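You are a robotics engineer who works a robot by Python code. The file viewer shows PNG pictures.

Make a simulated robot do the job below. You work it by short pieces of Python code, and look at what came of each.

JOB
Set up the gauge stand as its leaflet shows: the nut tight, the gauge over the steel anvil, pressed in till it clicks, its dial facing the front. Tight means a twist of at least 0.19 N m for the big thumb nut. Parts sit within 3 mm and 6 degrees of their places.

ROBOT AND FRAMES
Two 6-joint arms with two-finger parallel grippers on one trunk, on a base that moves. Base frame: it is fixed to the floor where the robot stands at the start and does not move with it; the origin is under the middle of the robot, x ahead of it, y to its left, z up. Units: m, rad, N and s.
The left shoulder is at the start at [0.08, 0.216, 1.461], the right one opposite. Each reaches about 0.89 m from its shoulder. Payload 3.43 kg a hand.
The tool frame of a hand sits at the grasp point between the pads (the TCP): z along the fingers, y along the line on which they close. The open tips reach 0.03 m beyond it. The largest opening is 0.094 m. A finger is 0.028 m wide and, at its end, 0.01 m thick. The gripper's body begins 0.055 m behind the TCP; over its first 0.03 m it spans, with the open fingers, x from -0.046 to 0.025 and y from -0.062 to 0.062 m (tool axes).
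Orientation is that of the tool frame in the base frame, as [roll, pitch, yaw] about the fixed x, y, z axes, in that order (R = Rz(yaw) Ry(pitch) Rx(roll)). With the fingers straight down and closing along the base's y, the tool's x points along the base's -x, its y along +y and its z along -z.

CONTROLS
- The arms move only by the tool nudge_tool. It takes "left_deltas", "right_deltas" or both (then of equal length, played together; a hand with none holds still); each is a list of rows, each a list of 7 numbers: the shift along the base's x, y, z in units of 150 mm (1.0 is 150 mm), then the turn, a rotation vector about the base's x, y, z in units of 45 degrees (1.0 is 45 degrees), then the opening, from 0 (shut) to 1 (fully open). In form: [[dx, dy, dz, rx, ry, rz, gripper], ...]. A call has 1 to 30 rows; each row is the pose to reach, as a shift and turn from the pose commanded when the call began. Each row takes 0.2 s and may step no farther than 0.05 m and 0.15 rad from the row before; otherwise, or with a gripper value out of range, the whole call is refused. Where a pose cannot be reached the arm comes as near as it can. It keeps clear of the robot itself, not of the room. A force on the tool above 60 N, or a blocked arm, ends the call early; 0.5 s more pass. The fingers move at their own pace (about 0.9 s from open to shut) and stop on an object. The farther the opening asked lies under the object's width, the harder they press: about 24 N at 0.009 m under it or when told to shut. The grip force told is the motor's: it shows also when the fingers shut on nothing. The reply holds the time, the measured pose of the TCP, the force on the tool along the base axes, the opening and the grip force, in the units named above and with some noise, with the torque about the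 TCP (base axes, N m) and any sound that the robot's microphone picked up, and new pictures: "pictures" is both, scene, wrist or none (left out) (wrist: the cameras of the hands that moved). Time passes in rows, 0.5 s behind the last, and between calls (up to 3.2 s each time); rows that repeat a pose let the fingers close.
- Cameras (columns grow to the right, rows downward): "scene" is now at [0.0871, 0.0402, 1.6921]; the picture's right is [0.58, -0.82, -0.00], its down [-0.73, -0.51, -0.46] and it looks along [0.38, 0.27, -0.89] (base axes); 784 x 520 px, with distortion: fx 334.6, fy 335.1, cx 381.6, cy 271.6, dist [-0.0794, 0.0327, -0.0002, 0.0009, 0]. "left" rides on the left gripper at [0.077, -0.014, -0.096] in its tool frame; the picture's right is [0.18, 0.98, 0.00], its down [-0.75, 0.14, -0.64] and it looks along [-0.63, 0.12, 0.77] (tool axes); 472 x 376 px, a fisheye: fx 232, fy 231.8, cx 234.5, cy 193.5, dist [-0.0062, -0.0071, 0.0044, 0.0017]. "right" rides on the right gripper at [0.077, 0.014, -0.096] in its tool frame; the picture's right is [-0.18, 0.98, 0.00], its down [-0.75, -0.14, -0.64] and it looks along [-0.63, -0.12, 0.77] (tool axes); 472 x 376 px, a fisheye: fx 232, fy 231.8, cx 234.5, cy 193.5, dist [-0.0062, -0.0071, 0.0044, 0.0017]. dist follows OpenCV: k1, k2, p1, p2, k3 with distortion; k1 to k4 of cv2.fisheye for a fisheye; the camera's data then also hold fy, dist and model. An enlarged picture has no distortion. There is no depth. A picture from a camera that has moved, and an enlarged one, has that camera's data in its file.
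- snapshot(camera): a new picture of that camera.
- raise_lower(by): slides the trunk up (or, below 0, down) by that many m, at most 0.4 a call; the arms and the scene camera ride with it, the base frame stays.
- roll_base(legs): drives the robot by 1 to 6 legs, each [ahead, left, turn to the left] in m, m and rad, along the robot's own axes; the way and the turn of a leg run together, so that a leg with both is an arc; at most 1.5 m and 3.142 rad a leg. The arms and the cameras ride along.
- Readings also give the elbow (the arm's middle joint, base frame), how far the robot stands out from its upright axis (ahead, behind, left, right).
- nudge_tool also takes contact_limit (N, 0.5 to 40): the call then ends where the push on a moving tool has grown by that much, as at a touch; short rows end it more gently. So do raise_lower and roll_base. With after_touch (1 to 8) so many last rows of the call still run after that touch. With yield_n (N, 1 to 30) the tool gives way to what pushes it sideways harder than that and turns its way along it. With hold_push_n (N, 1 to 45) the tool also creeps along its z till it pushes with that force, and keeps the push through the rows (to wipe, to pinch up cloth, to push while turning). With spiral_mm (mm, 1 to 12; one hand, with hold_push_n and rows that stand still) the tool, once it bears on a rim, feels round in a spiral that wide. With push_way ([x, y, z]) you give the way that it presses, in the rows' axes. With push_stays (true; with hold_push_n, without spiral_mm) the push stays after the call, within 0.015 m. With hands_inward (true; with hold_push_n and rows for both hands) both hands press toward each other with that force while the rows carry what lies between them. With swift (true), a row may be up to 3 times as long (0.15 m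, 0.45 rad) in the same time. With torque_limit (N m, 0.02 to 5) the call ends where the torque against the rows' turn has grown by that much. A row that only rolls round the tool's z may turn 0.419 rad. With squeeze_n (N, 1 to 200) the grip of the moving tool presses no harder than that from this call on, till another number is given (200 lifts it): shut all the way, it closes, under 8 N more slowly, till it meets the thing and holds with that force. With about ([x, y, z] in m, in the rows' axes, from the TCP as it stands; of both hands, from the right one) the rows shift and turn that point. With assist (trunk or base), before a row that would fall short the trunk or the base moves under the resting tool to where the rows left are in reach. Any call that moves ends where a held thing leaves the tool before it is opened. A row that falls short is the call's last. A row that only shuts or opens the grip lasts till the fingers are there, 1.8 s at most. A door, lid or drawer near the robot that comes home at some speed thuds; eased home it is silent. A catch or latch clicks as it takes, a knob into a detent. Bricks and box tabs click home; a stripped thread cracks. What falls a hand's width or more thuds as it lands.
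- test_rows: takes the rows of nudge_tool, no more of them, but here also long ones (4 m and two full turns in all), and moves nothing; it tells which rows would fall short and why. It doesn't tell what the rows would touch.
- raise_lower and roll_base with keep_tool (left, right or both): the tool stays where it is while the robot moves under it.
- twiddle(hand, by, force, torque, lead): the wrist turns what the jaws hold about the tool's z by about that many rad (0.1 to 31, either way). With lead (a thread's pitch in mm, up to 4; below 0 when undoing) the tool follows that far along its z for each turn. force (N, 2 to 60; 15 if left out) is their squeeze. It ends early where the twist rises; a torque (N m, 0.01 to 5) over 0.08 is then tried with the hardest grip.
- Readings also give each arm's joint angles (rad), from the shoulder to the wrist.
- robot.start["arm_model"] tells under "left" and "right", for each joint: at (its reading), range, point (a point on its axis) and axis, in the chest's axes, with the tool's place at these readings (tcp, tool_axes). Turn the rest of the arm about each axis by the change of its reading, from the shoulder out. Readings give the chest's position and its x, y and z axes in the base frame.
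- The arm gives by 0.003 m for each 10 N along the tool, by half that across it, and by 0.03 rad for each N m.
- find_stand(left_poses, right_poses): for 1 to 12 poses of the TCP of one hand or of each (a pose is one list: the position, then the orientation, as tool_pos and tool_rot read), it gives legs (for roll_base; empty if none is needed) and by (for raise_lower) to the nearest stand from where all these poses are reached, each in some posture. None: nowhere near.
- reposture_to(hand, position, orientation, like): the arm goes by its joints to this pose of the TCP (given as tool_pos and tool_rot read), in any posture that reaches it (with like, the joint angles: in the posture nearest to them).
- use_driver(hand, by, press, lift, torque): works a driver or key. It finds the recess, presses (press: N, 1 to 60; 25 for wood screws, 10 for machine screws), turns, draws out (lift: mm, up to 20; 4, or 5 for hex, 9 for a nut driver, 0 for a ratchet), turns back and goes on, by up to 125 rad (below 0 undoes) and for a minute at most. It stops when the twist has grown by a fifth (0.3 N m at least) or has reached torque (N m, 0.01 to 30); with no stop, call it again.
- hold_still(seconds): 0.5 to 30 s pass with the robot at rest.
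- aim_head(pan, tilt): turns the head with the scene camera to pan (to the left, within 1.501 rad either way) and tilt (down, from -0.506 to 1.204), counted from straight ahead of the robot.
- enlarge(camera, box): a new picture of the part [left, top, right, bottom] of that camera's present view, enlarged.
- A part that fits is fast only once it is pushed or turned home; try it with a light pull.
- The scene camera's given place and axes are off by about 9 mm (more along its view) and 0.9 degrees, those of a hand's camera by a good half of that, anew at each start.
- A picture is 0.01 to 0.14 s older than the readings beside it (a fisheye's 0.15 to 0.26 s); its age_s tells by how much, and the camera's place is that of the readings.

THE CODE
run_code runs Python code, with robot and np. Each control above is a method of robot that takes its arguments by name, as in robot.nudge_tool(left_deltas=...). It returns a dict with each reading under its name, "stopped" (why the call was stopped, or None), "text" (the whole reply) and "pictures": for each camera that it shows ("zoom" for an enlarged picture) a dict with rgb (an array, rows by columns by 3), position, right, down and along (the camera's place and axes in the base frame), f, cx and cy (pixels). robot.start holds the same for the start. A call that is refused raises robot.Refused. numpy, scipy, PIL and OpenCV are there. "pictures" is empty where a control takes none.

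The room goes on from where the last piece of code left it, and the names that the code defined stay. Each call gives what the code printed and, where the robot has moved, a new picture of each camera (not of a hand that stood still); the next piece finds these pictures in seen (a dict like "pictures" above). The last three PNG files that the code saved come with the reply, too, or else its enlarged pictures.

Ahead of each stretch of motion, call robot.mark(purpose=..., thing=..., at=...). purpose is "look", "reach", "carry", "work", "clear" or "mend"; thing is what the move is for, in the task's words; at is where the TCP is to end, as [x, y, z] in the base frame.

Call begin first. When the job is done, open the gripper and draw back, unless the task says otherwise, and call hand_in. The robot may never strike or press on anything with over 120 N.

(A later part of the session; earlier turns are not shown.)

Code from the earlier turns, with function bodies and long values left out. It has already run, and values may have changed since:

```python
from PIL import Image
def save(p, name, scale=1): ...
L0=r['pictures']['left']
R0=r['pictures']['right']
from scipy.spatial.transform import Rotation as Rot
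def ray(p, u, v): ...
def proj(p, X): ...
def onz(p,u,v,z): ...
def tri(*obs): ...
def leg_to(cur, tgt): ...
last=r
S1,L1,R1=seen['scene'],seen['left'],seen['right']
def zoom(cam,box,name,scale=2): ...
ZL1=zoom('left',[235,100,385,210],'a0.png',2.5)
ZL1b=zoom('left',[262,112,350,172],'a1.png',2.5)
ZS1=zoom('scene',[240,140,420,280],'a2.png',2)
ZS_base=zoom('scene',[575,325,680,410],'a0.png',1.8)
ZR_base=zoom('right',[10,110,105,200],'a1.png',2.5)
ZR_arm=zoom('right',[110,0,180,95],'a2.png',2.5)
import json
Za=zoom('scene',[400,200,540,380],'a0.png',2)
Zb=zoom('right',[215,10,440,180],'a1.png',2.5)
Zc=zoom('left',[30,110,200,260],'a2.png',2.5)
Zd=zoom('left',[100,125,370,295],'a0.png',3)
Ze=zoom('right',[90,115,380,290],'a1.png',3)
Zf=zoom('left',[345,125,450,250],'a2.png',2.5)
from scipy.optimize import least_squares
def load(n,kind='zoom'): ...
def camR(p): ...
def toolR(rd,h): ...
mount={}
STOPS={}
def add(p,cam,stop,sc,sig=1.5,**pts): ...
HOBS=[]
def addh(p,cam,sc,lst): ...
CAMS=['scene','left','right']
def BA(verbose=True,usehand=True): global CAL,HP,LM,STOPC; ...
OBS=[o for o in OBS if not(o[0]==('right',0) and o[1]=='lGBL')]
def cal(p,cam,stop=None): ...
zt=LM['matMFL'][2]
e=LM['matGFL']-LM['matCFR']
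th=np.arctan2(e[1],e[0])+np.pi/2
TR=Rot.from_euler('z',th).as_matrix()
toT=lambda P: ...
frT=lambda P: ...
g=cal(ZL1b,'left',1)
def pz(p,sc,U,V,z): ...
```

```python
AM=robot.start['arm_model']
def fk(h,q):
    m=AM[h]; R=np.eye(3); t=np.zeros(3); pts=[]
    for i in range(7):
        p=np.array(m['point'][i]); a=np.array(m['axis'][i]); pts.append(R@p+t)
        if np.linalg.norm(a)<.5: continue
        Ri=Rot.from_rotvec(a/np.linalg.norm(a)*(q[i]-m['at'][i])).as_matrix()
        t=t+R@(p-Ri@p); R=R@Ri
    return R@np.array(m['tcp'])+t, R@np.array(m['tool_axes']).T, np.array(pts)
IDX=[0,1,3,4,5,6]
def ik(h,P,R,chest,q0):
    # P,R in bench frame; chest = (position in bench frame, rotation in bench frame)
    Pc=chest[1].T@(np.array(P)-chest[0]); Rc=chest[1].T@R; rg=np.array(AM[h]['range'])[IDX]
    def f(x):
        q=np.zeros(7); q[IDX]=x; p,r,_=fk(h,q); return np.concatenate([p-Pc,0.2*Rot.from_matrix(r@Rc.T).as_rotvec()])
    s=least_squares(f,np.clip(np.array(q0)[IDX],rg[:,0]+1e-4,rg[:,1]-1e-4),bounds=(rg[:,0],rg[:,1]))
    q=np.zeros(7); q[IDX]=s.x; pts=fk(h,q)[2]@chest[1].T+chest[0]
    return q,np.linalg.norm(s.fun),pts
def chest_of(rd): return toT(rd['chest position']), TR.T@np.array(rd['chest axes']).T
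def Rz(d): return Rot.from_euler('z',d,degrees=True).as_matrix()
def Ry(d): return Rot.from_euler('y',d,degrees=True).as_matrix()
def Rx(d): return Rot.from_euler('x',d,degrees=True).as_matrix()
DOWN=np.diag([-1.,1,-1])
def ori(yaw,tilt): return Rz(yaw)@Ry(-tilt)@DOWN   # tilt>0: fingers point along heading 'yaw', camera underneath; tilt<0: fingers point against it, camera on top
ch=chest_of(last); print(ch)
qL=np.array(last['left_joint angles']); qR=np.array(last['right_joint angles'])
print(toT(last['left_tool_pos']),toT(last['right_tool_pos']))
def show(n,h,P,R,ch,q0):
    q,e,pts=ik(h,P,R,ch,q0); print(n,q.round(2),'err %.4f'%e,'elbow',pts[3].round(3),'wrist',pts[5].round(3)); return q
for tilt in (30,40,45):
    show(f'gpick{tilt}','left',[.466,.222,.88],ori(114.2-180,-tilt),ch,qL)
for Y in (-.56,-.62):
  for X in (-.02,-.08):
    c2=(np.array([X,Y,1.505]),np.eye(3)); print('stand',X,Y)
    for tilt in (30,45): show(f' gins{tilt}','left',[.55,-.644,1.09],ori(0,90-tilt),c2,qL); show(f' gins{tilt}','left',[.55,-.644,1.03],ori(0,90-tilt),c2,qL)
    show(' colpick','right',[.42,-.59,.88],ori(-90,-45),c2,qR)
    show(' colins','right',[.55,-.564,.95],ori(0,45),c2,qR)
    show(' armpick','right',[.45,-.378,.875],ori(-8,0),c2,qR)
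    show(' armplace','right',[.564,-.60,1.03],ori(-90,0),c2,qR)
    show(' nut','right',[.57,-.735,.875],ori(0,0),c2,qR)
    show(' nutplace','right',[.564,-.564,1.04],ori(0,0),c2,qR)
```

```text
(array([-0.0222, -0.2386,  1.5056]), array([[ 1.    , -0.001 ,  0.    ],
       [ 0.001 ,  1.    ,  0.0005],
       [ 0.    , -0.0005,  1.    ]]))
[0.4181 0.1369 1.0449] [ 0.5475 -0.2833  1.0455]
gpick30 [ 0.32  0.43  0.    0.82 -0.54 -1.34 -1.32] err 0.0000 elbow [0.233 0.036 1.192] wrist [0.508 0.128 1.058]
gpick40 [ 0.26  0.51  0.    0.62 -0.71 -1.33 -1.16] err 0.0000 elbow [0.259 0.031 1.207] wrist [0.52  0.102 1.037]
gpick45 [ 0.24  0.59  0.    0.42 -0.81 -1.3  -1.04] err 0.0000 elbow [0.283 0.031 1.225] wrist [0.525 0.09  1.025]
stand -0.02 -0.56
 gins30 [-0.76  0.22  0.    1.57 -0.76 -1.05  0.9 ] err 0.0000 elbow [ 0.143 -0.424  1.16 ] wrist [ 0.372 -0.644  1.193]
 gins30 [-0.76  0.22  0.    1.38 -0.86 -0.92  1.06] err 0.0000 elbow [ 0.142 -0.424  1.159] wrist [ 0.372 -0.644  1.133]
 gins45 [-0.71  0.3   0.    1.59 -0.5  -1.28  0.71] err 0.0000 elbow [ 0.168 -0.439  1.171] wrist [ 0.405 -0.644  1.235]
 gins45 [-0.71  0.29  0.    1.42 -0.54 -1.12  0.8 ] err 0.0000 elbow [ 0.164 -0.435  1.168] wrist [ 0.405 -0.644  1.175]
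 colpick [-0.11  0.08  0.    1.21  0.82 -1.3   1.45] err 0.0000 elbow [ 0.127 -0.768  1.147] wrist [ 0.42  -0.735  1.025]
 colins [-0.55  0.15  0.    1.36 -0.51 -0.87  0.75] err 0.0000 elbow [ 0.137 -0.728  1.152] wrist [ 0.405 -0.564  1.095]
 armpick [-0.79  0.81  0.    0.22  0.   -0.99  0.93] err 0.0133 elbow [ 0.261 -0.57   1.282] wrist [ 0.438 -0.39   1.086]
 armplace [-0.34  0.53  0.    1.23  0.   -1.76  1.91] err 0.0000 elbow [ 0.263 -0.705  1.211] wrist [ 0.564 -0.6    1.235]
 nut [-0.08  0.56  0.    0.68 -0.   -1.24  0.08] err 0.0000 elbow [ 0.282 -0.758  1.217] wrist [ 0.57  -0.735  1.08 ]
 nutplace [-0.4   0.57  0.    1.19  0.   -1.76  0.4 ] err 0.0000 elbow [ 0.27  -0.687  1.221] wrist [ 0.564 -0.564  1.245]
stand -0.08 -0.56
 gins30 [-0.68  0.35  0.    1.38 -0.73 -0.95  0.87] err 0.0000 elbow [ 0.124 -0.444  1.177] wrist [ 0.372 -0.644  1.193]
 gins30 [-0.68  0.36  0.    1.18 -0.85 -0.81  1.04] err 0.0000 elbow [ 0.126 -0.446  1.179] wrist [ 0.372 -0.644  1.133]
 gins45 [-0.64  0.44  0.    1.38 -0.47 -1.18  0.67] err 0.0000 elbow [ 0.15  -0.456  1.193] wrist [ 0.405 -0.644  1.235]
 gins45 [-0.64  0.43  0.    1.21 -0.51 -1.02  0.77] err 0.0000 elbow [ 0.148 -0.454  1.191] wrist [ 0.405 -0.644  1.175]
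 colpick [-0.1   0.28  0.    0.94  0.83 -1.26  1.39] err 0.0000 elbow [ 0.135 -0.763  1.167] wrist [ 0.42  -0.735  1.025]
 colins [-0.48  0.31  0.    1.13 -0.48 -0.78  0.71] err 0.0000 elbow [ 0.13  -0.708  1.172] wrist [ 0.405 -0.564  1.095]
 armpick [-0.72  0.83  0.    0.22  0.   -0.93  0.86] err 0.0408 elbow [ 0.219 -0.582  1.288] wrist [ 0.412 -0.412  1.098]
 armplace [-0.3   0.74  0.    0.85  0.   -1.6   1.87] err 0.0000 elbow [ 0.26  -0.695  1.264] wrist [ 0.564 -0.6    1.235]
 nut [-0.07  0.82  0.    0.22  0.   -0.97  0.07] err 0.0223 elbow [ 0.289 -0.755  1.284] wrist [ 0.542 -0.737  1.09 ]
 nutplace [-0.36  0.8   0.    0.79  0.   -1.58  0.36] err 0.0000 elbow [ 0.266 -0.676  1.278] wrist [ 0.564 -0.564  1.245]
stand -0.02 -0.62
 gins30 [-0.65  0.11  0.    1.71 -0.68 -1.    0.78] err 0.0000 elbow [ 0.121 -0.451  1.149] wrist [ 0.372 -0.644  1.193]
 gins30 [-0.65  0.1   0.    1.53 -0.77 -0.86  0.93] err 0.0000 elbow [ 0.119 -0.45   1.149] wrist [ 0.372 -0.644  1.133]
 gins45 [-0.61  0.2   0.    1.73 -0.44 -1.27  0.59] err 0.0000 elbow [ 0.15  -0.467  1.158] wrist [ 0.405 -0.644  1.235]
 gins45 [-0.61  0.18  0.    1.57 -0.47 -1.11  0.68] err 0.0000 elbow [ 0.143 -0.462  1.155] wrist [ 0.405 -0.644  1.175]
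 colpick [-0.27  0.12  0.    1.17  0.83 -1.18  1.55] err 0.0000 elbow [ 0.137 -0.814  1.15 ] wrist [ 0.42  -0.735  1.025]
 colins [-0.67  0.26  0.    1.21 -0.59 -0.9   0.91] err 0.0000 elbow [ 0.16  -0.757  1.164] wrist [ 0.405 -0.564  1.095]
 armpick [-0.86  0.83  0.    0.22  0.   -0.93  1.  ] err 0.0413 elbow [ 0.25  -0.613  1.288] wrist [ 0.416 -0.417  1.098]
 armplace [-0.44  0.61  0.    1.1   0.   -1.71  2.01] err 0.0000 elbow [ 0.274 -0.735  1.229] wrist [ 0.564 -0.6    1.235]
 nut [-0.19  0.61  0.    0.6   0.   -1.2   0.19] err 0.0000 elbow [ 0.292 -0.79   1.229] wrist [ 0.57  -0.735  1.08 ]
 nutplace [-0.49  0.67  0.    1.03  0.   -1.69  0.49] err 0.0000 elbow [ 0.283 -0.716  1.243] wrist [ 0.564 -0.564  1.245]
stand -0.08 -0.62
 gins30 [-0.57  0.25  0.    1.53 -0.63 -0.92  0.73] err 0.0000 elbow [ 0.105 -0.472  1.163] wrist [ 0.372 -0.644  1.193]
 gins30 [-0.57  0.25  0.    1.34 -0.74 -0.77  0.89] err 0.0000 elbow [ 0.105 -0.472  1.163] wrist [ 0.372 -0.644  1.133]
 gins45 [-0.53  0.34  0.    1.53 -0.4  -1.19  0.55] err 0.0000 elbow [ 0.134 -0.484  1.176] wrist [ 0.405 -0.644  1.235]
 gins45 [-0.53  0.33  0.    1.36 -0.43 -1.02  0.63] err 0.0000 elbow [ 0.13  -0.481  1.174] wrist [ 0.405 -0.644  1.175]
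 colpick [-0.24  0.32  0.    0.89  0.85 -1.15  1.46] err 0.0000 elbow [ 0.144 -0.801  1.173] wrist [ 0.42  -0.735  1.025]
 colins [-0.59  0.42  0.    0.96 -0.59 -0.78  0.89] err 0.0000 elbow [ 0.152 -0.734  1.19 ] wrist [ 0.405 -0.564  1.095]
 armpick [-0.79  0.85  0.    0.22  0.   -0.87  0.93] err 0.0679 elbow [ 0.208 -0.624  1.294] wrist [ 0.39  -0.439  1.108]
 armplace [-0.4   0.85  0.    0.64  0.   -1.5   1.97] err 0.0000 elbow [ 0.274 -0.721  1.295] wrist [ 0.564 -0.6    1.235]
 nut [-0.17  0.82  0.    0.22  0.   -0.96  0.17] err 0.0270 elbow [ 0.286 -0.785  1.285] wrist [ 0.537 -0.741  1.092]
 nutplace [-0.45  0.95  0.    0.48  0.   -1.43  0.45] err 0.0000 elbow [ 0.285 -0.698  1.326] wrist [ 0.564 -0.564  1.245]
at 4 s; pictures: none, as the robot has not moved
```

```python
from scipy.spatial.transform import Slerp
from scipy.interpolate import PchipInterpolator
def pose(h,p=None):
    if p is None: p=robot.snapshot(camera=h)['pictures'][h]
    R=camR(p)@mount[h][0].T; P=np.array(p['position'])-R@mount[h][1]
    return toT(P),TR.T@R
GR={'left':1.0,'right':1.0}
def mkpath(h,wps,start=None):
    P0,R0=start if start is not None else pose(h)
    Ps=[P0]+[np.array(w[0],float) for w in wps]; Rs=[R0]+[w[1] for w in wps]; gs=[GR[h]]+[w[2] for w in wps]
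    seg=[max(np.linalg.norm(Ps[i+1]-Ps[i])/.05,Rot.from_matrix(Rs[i+1]@Rs[i].T).magnitude()/.15,1e-3) for i in range(len(wps))]
    k=np.concatenate([[0],np.cumsum(seg)]); k/=k[-1]
    fp=PchipInterpolator(k,np.array(Ps)); sl=Slerp(k,Rot.from_matrix(np.array(Rs)))
    return lambda s:(fp(s),sl(np.clip(s,0,1)).as_matrix(),float(np.interp(s,k,gs))),P0,R0
def ease(N,a=.25):
    t=np.linspace(0,1,2001); v=np.minimum(1,np.minimum(t,1-t)/a); s=np.cumsum(v); s/=s[-1]; return np.interp(np.arange(1,N+1)/N,t,s)
def row(dP,dR,g): return [float(x) for x in np.concatenate([frT(dP)/.15,frT(Rot.from_matrix(dR).as_rotvec())/(np.pi/4),[g]])]
def mkrows(paths,vmax=.04,wmax=.135,nmin=2):
    for N in range(nmin,200):
        out={};ok=True
        for h,(f,P0,R0) in paths.items():
            S=[f(s) for s in ease(N)]; pp,pr=P0,R0
            for P,R,g in S:
                if np.linalg.norm(P-pp)>vmax or Rot.from_matrix(R@pr.T).magnitude()>wmax: ok=False;break
                pp,pr=P,R
            if not ok: break
            out[h+'_deltas']=[row(P-P0,R@R0.T,g) for P,R,g in S]
        if ok: return out
def report(r,hs):
    global last; last=r
    print('t',r['t'],'stopped:',r['stopped'],'| chest z',r['chest position'][2])
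    for h in hs:
        P,R=pose(h); print(h,'P',P,'read',toT(r[h+'_tool_pos']),'F',toT(r[h+'_force']).round(1),'T',toT(r[h+'_torque']).round(2),'open',r[h+'_opening'],'grip',r[h+'_gripper_force'],'q',r[h+'_joint angles'])
    known=('t:','left_','right_','trunk','robot x','stands','chest','head')
    for l in r['text'].split('\n'):
        if not l.startswith(known) or 'mean' in l: print('  >',l)
def go(left=None,right=None,vmax=.04,wmax=.135,hold=0,test=False,nmin=2,**kw):
    W={h:w for h,w in (('left',left),('right',right)) if w}
    rows=mkrows({h:mkpath(h,w) for h,w in W.items()},vmax,wmax,nmin)
    rows={k:v+[v[-1]]*hold for k,v in rows.items()}; n=len(next(iter(rows.values()))); print('rows',n)
    if test: print(robot.test_rows(**rows)['text']); return rows
    r=robot.nudge_tool(**rows,**kw)
    for h,w in W.items(): GR[h]=w[-1][2]
    report(r,W)
    for h,w in W.items():
        P,R=pose(h); print('  miss mm',((P-w[-1][0])*1000).round(1),'deg',np.degrees(Rot.from_matrix(R@w[-1][1].T).as_rotvec()).round(2))
    return r
def mark(p,t,P): robot.mark(purpose=p,thing=t,at=[float(x) for x in frT(P)])
gd=Rz(114.2)@np.array([1.,0,0]); gc=np.array([.462,.2312,zt])
Rg=ori(114.2-180,-35); Pg=gc-.010*gd+[0,0,.036]
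pre=Pg+np.array([0,0,.055])-.015*gd
go(left=[(pre,Rg,.82),(Pg,Rg,.82)],test=True)
mark('reach','gauge',Pg)
r=go(left=[(pre,Rg,.82)])
Z2a=zoom('left',[130,60,370,260],'a0.png',3)
L2=robot.snapshot(camera='left')['pictures']['left']; save(L2,'a1.png',3)
Z2s=zoom('scene',[290,170,400,270],'a2.png',2)
```

```text
rows 15
every row is in reach
rows 13
t 7.3 stopped: None | chest z 1.5063
left P [0.4736 0.2069 0.9365] read [0.4718 0.2074 0.9352] F [-0.5  0.5  0.3] T [ 0.01 -0.02 -0.02] open 0.0781 grip 0.1 q [0.26, 0.384, 0.0, 1.049, -0.602, -1.552, -1.361]
  > left joints allow a turn about the tool's z of: [1.571, -4.363]
  miss mm [ 1.3 -1.5 -0. ] deg [ 0.02  0.07 -0.1 ]
at 7 s; pictures: scene, left, a0.png, a1.png, a2.png
```

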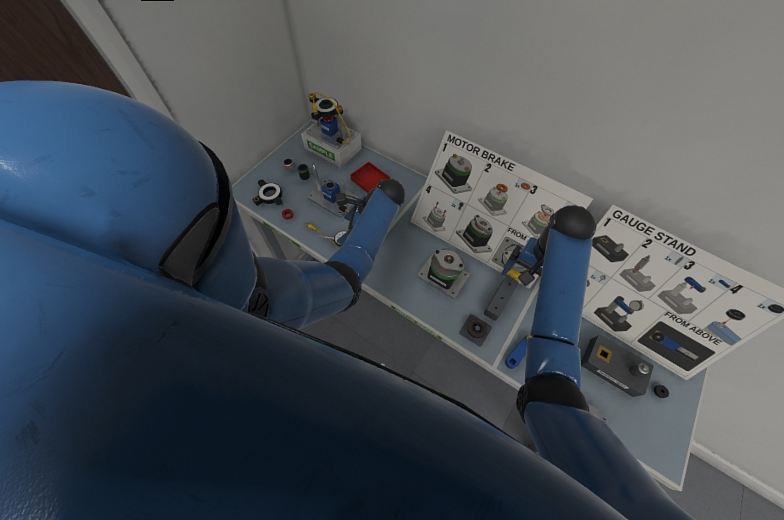

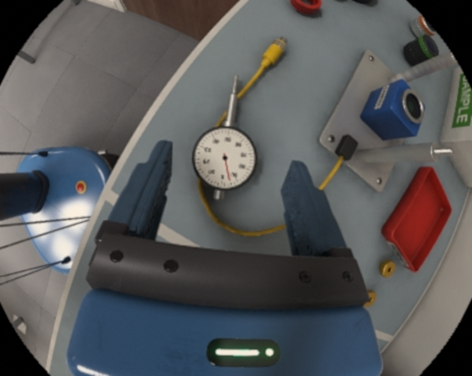

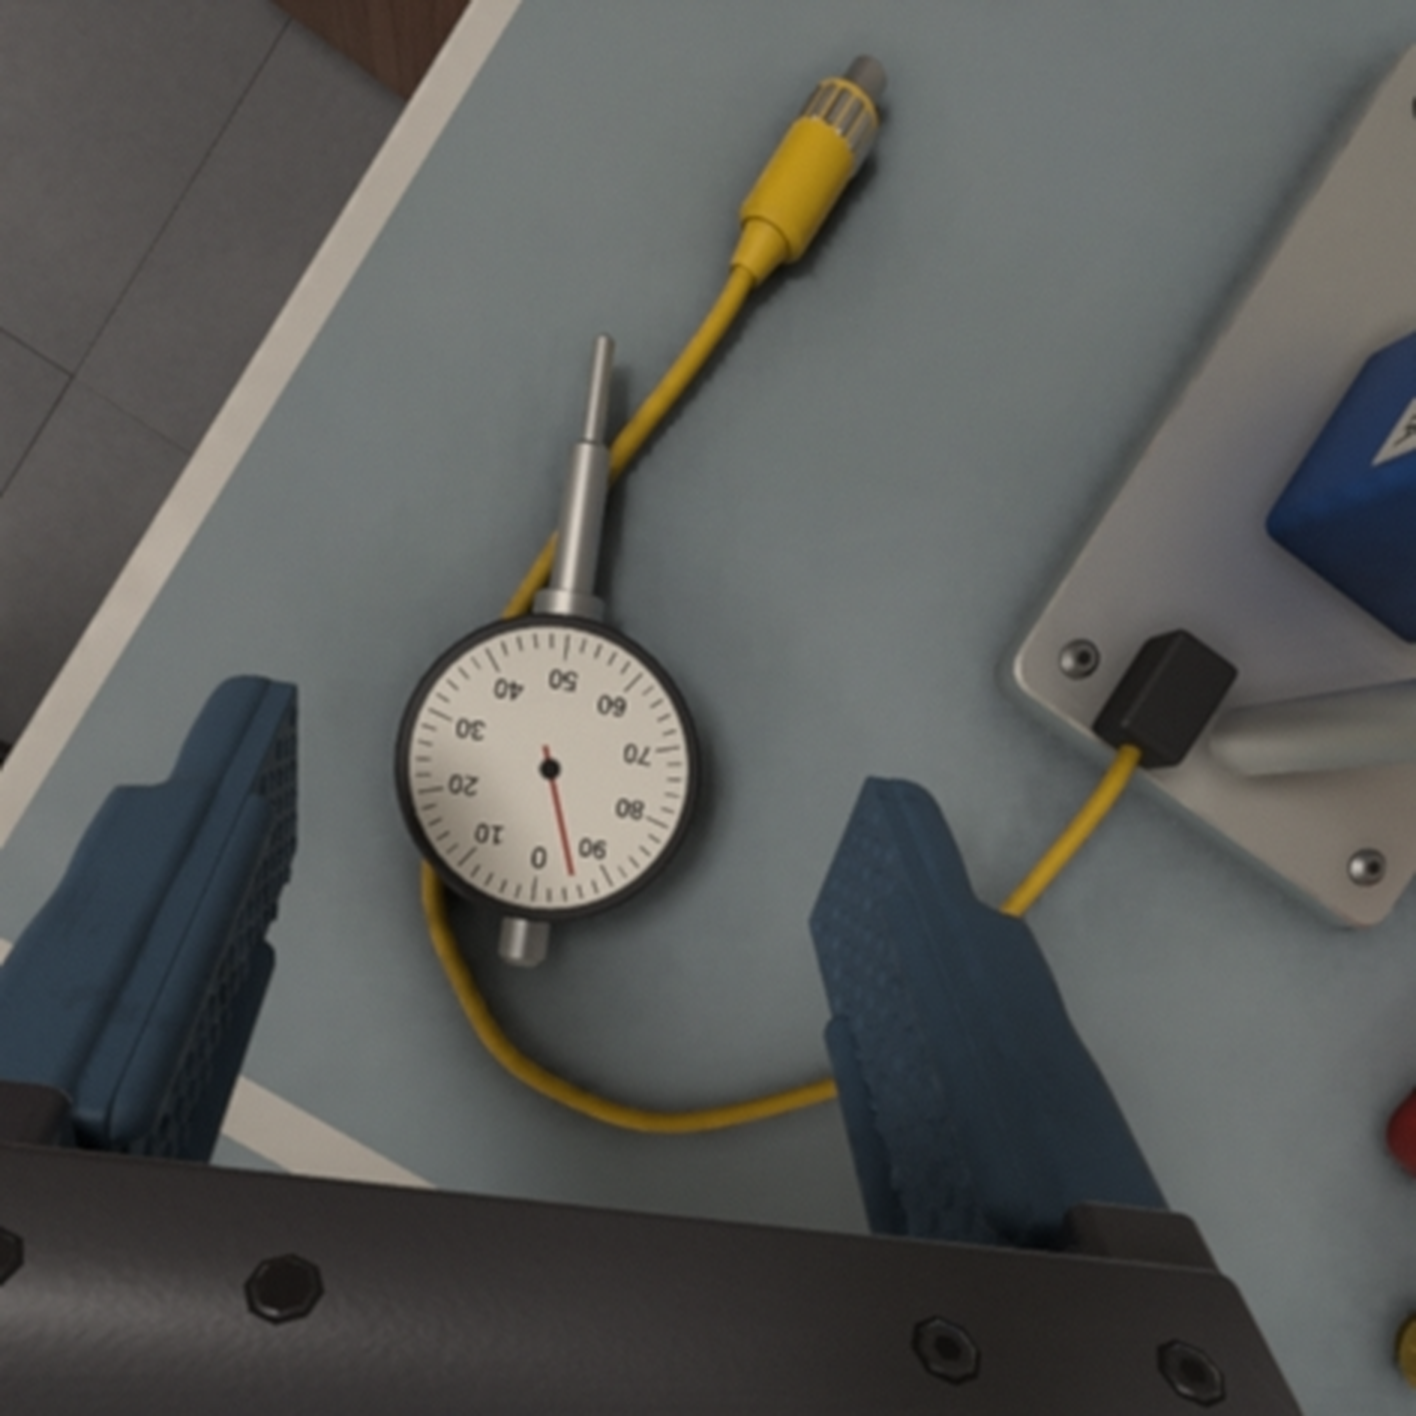

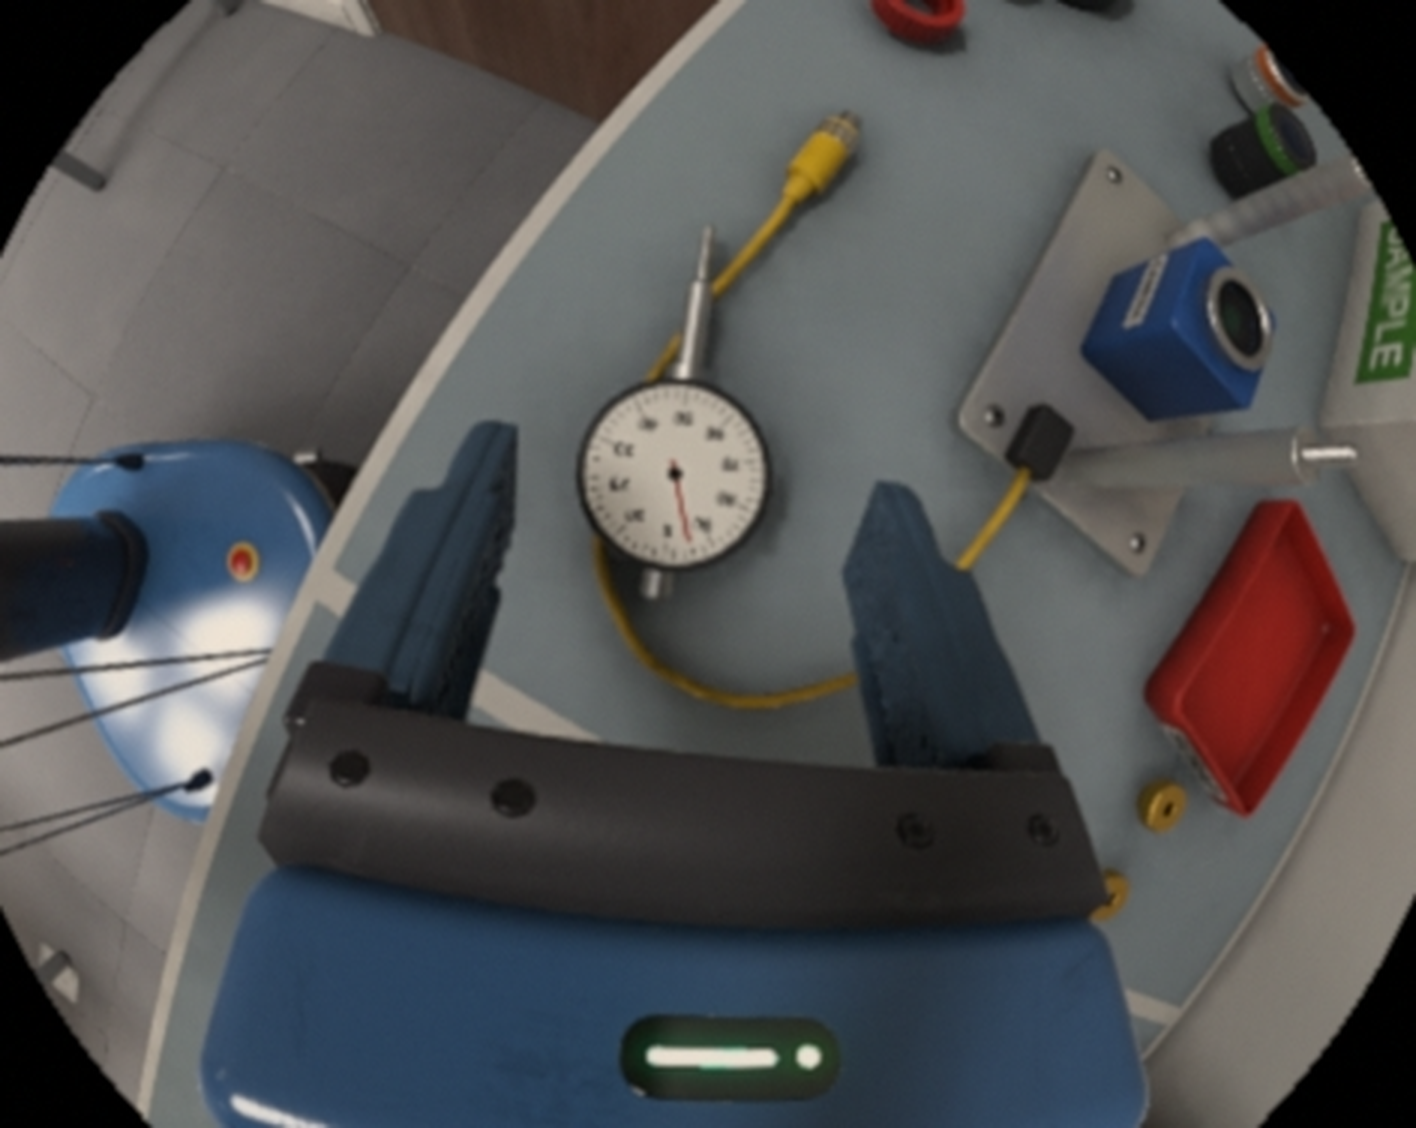

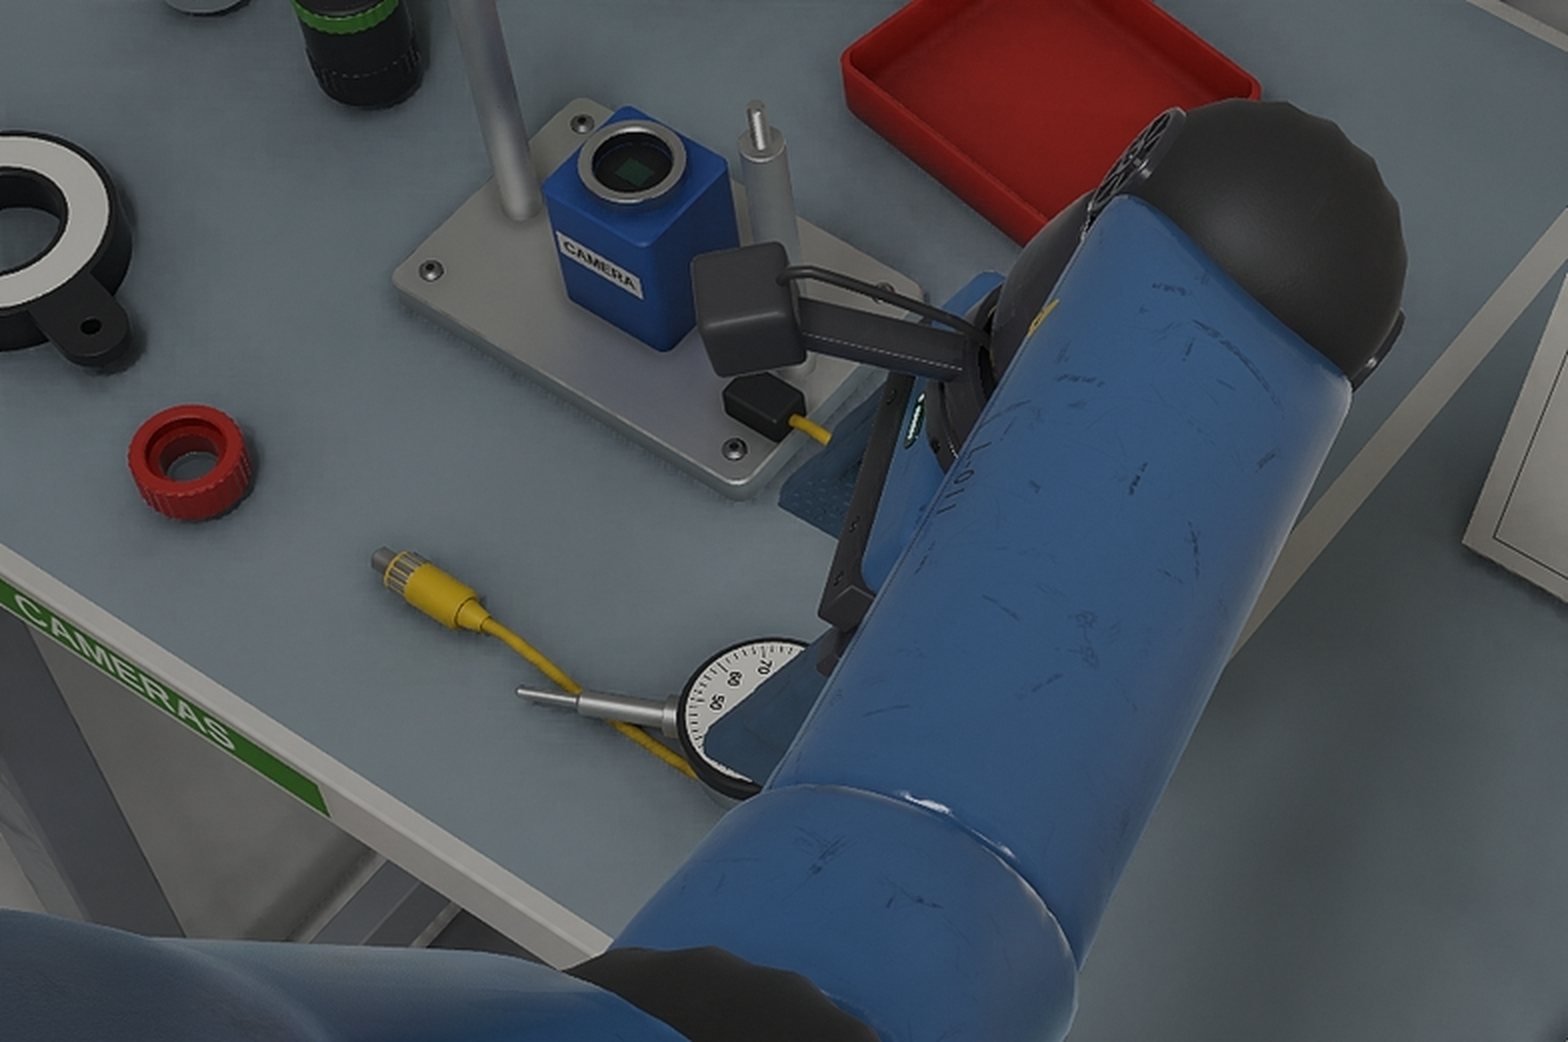

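```python
add(Z2a,'left',2,3,gc=(549,769),gtip=(604,337),gm0=(533,900),gm50=(568,636),gm30=(429,709),gm80=(668,827),gm20=(419,792),gm70=(680,747),cs2=(1080,659),cs3=(1370,868))
add(ZL1b,'left',1,2.5,gc=(380,666),gtip=(1072,463),gm0=(175,712),gm50=(592,622),gm30=(432,471),gm80=(333,845),gm20=(297,502),gm70=(457,820))
add(L2,'left',2,3,sig=2.5,camscrew=(1115,175),nut2=(1167,808),matCFR=(333,569),matMFL=(317,602),post2=(1354,454))
add(Z2s,'scene',2,2,camscrew=(431,269),cs2=(735,448),post2=(755,105),rh1=(91,326),gtip=(519,692),lMBL=(1463,542),lMBLi=(1493,535))
BA(verbose=False)
zt=LM['matMFL'][2]; print(zt)
for n in LM:
    if n[0]=='g': print(n,toT(LM[n]))
u=toT(LM['gm50']-LM['gm0']); v=toT(LM['gm70']+LM['gm80']-LM['gm20']-LM['gm30']); nrm=np.cross(v,u); print(nrm/np.linalg.norm(nrm),np.degrees(np.arctan2(u[1],u[0])))
u=toT(LM['gtip']-LM['gm0']);print(np.degrees(np.arctan2(u[1],u[0])))
print(STOPC)
```

```text
rms 0.5204338460887602 bad [] hand [0.3 0.8 0.9 0.8 0.3 0.3 0.1 0.2 0.7 0.8 0.3 0.5 0.1 0.  0.2 0.4]
scene [ 0.0038  0.0028 -0.0104  0.0062 -0.0043  0.0026] +- [0.0024 0.0019 0.0013 0.0018 0.0024 0.0012]
left [ 0.0018 -0.0047 -0.0055 -0.0019  0.001   0.0063] +- [0.0002 0.0008 0.0009 0.0019 0.0014 0.0011]
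right [ 0.0013  0.0019  0.0034  0.0047 -0.0074  0.0033] +- [0.0003 0.0008 0.0009 0.0026 0.0018 0.0011]
hp [ 0.0132  0.0307  0.0236 -0.0615  0.0212  0.0387]
0.8460420767917268
gcap [0.4764 0.1975 0.856 ]
gc [0.4609 0.23   0.8692]
gtip [0.4275 0.3036 0.8577]
gm0 [0.4711 0.2084 0.869 ]
gm50 [0.4512 0.2518 0.8695]
gm30 [0.4373 0.2273 0.8693]
gm80 [0.4851 0.2329 0.8688]
gm20 [0.4435 0.2139 0.8692]
gm70 [0.479  0.2465 0.8689]
[ 0.0123 -0.0067  0.9999] 114.60701517487927
114.5888752859367
{('scene', 1): array([ 0.0001,  0.    , -0.0001,  0.    ,  0.0001,  0.0003]), ('right', 1): array([ 0.0001,  0.0003, -0.0002,  0.    , -0.0001,  0.0002]), ('left', 1): array([-0.0005, -0.0004, -0.0003,  0.0001, -0.0004,  0.0001]), ('scene', 0): array([-0.0001, -0.    ,  0.0001,  0.0002, -0.0004, -0.0007]), ('right', 0): array([-0.0001, -0.0001, -0.0001,  0.0001,  0.    , -0.0001]), ('left', 0): array([ 0.0005, -0.0002,  0.0001,  0.0001,  0.0003,  0.0002]), ('left', 2): array([ 0.0001, -0.0001,  0.0002, -0.0001,  0.0002, -0.    ]), ('scene', 2): array([ 0.0001,  0.    ,  0.    , -0.0002,  0.0002,  0.0003])}
at 7 s; pictures: none, as the robot has not moved
```

```python
gd=Rz(114.6)@np.array([1.,0,0]); gc=np.array([.4611,.2301,zt])
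Rg=ori(114.6-180,-35); Pg=gc-.010*gd+[0,0,.0365]
mark('reach','gauge',Pg)
r=go(left=[(Pg,Rg,.82)],vmax=.015)
P,R=pose('left'); print('gauge centre in tool',R.T@(gc+[0,0,.019]-P))
Z3a=zoom('left',[130,20,370,260],'a0.png',2)
```

```text
rows 6
t 8.7 stopped: None | chest z 1.5064
left P [0.4635 0.2205 0.884 ] read [0.4632 0.2207 0.8828] F [-0.4  1.2  2.5] T [ 0.02 -0.07  0.05] open 0.078 grip 0.1 q [0.295, 0.45, 0.0, 0.768, -0.614, -1.358, -1.257]
  > left joints allow a turn about the tool's z of: [1.745, -4.189]
  miss mm [-1.8 -0.5  1.5] deg [-0.27 -0.1   0.23]
gauge centre in tool [-0.0028  0.0019  0.0211]
at 9 s; pictures: scene, left, a0.png
```

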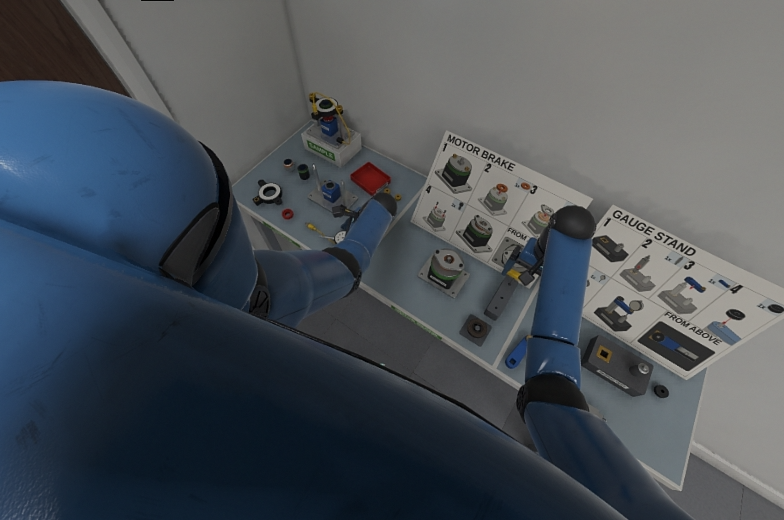

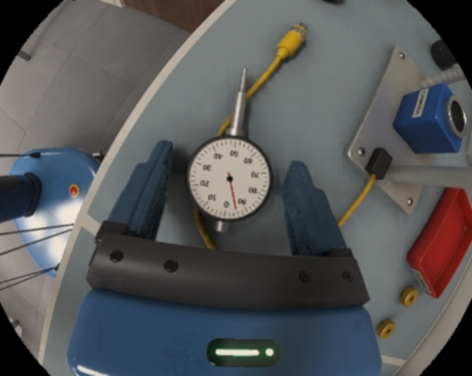

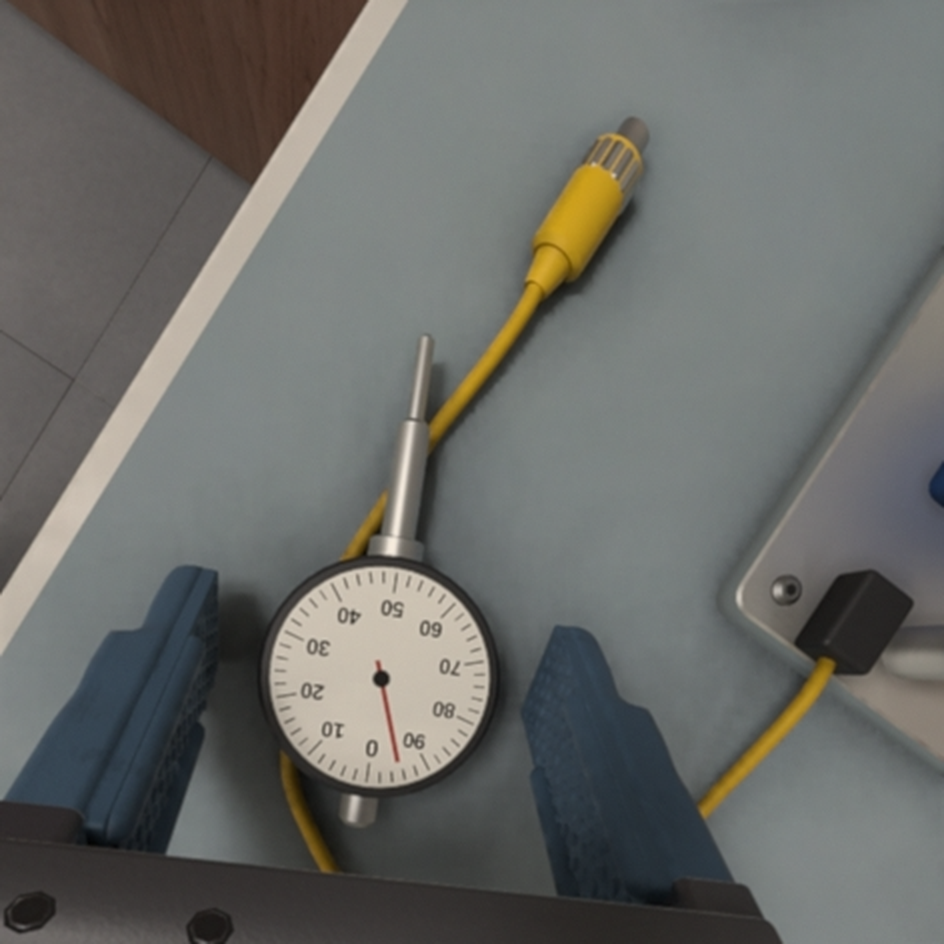

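```python
add(Z3a,'left',3,2,gc=(381,679),gtip=(428,337),gm0=(367,782),gm50=(396,573),gm30=(285,631),gm80=(475,724),gm20=(276,696),gm70=(484,661),cs2=(788,590))
def step(h,dP=(0,0,0),dR=np.eye(3),g=None,n=1,hold=0,**kw):
    g=GR[h] if g is None else g; rv=Rot.from_matrix(dR).as_rotvec()
    rows=[row(np.array(dP,float)*i/n,Rot.from_rotvec(rv*i/n).as_matrix(),g) for i in range(1,n+1)]; rows+= [rows[-1]]*hold
    r=robot.nudge_tool(**{h+'_deltas':rows},**kw); GR[h]=g; report(r,[h]); return r
r=step('left',(.0012,.0005,-.001),g=0,n=1,hold=4)
Z4a=zoom('left',[130,20,370,260],'a0.png',2)
```

```text
t 10.0 stopped: None | chest z 1.5066
left P [0.4658 0.2209 0.8838] read [0.4653 0.2196 0.8829] F [ 0.3 -0.4  5.8] T [-0.08  0.02  0.07] open 0.055 grip 23.7 q [0.293, 0.459, 0.0, 0.75, -0.62, -1.353, -1.25]
  > left_mean force: [0.28, -1.77, 6.11]
  > right_mean force: [0.16, -0.04, -0.15]
  > left joints allow a turn about the tool's z of: [1.745, -4.189]
at 10 s; pictures: scene, left, a0.png
```

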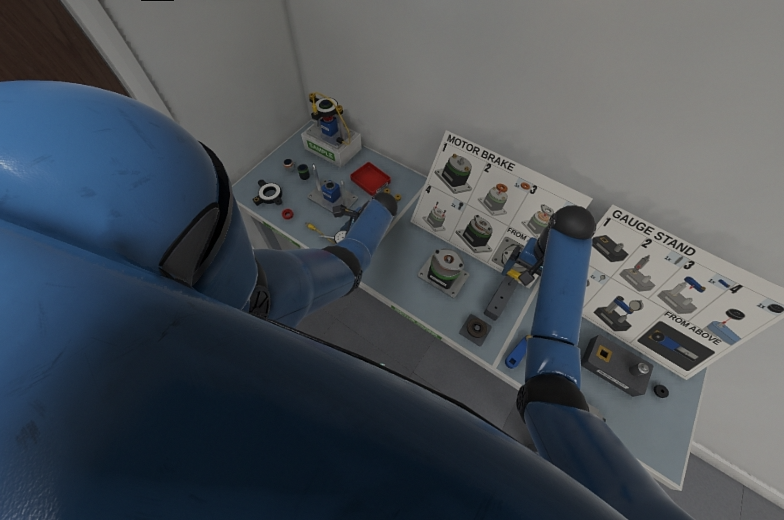

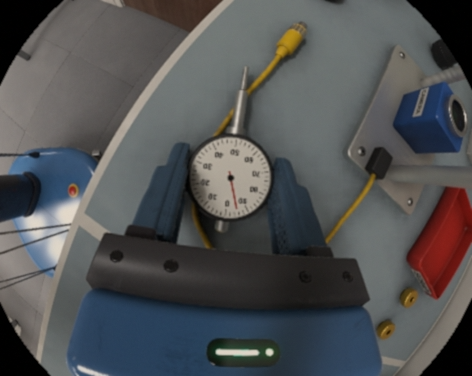

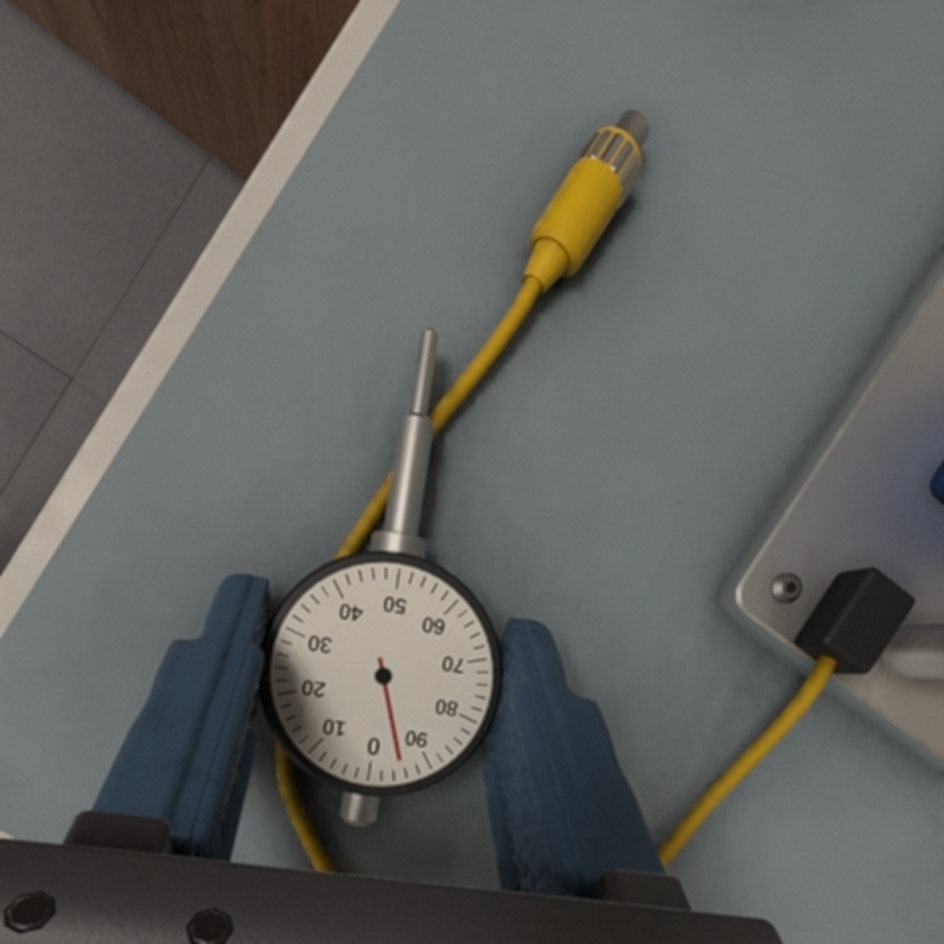

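```python
P,R=pose('left')
Ph=np.array([.44,.215,1.03])
mark('carry','gauge',Ph)
r=go(left=[(P+[0,0,.05],R,0),(Ph,R,0)],vmax=.025)
Z5a=zoom('left',[130,20,370,260],'a0.png',2)
Z5s=zoom('scene',[290,170,400,270],'a2.png',1.5)
```

```text
rows 9
t 12.1 stopped: None | chest z 1.5044
left P [0.4402 0.2144 1.027 ] read [0.4396 0.2157 1.0261] F [-0.4 -0.1 -1.3] T [-0.02 -0.    0.  ] open 0.055 grip 24.4 q [0.298, 0.271, 0.0, 1.506, -0.623, -1.813, -1.583]
  > left joints allow a turn about the tool's z of: [1.396, -4.538]
  miss mm [ 0.2 -0.6 -3. ] deg [-0.15 -0.08 -0.09]
at 12 s; pictures: scene, left, a0.png, a2.png
```

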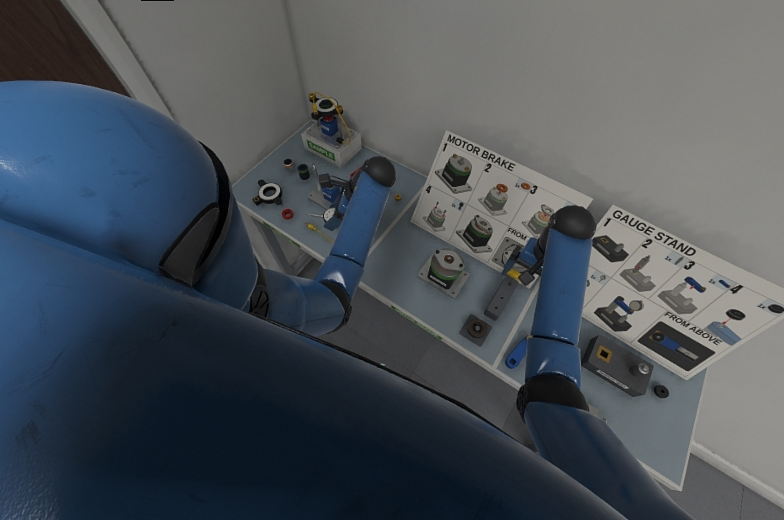

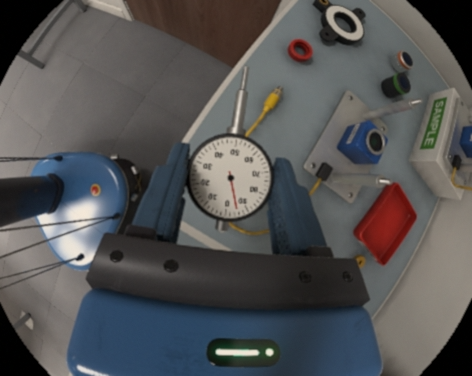

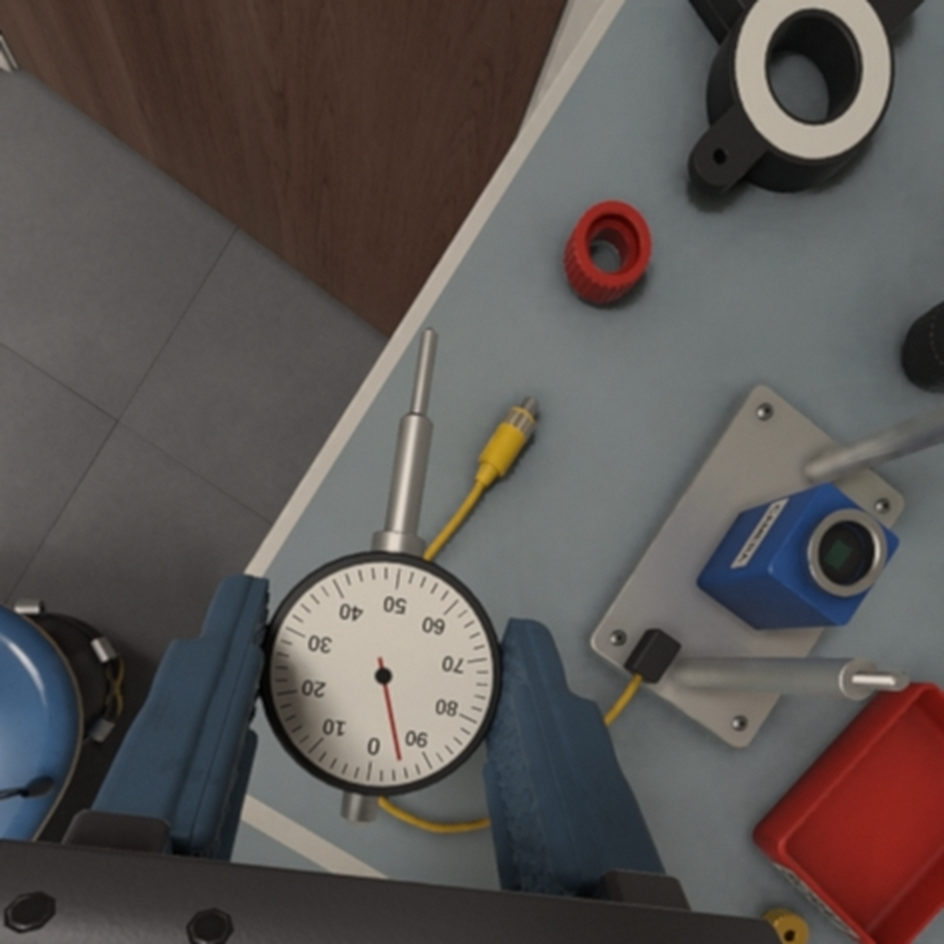

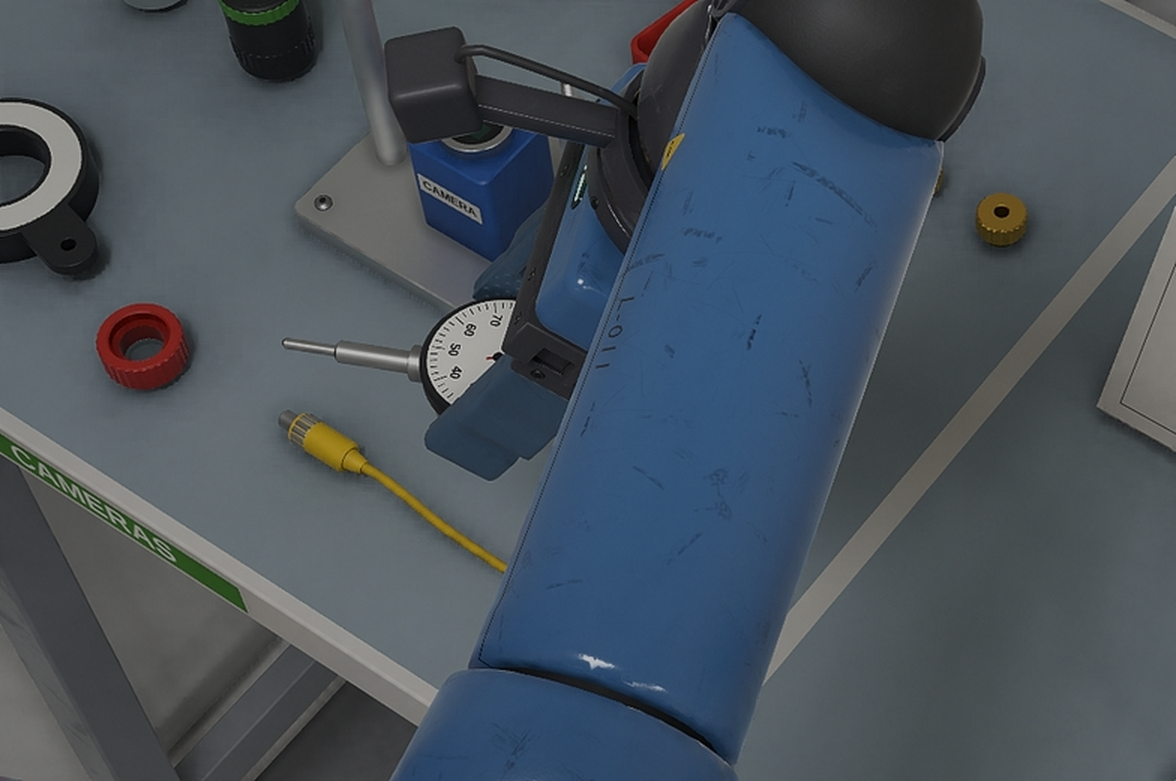

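```python
add(Z5a,'left',5,2,camscrew=(765,411),cs2=(618,638),cs3=(740,723),rh1=(719,156),post2=(906,681))
p=cal(load(10),'right',0); print('leg',toT(pz(p,2,65,137,0)),toT(pz(p,2,100,145,0)))
T=frT([-.022,-.51,0]); cur=[*last['chest position'][:2],np.arctan2(last['chest axes'][0][1],last['chest axes'][0][0])]
leg=leg_to(cur,[T[0],T[1],cur[2]]); print(leg)
P,R=pose('right'); mark('reach','column',P+[0,-.27,0])
r=robot.roll_base(legs=[leg]); report(r,['left','right'])
r=robot.aim_head(pan=-0.1,tilt=1.0); last=r; print(chest_of(r),r['stands out'])
```

```text
leg [ 0.4165 -0.7708  0.    ] [ 0.4503 -0.7635  0.    ]
[0.0012681270800530228, -0.2723016870509392, 0.0]
t 14.7 stopped: None | chest z 1.5062
left P [ 0.4397 -0.0591  1.0281] read [ 0.4398 -0.0593  1.0273] F [ 0.1  0.4 -1.8] T [ 0.   -0.04  0.  ] open 0.055 grip 23.7 q [0.298, 0.269, 0.0, 1.508, -0.625, -1.815, -1.585]
right P [ 0.5489 -0.5593  1.045 ] read [ 0.5506 -0.5586  1.0452] F [-0.4  0.7  0. ] T [0.01 0.02 0.01] open 0.094 grip 0.1 q [-0.333, 0.49, 0.0, 1.342, 0.0, -1.834, 0.337]
(array([-0.0195, -0.5136,  1.5068]), array([[ 1.    , -0.0028,  0.0004],
       [ 0.0028,  1.    ,  0.0002],
       [-0.0004, -0.0001,  1.    ]])) [0.62, 0.383, 0.496, 0.327]
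at 16 s; pictures: scene, right, left
```

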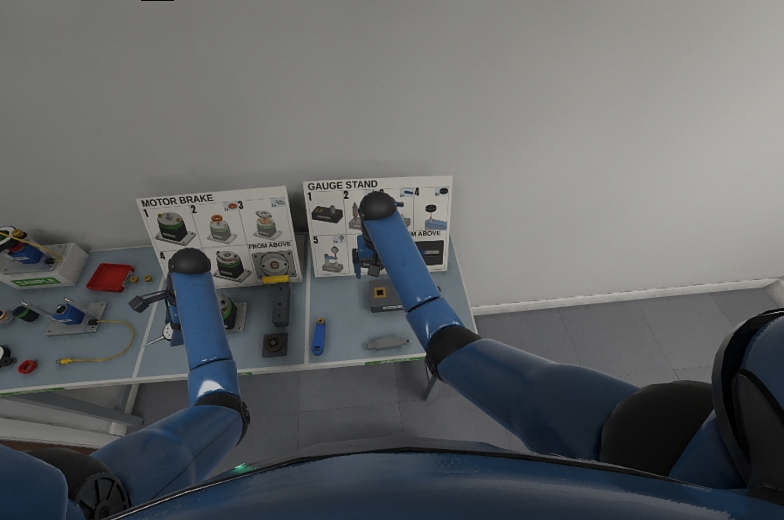

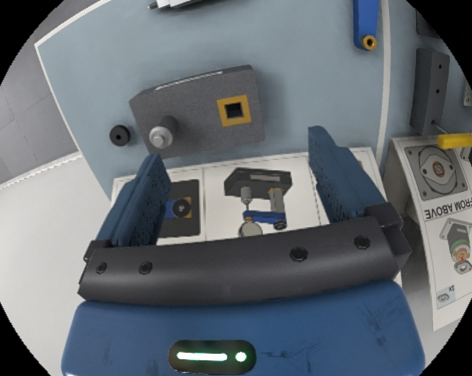

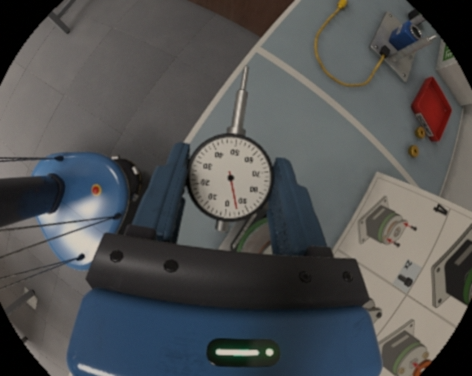

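```python
Z6a=zoom('right',[100,55,275,170],'a0.png',3)
Z6b=zoom('right',[140,0,260,30],'a1.png',3)
Z6s=zoom('scene',[305,275,425,360],'a2.png',2)
```

```text
at 16 s; pictures: a0.png, a1.png, a2.png
```

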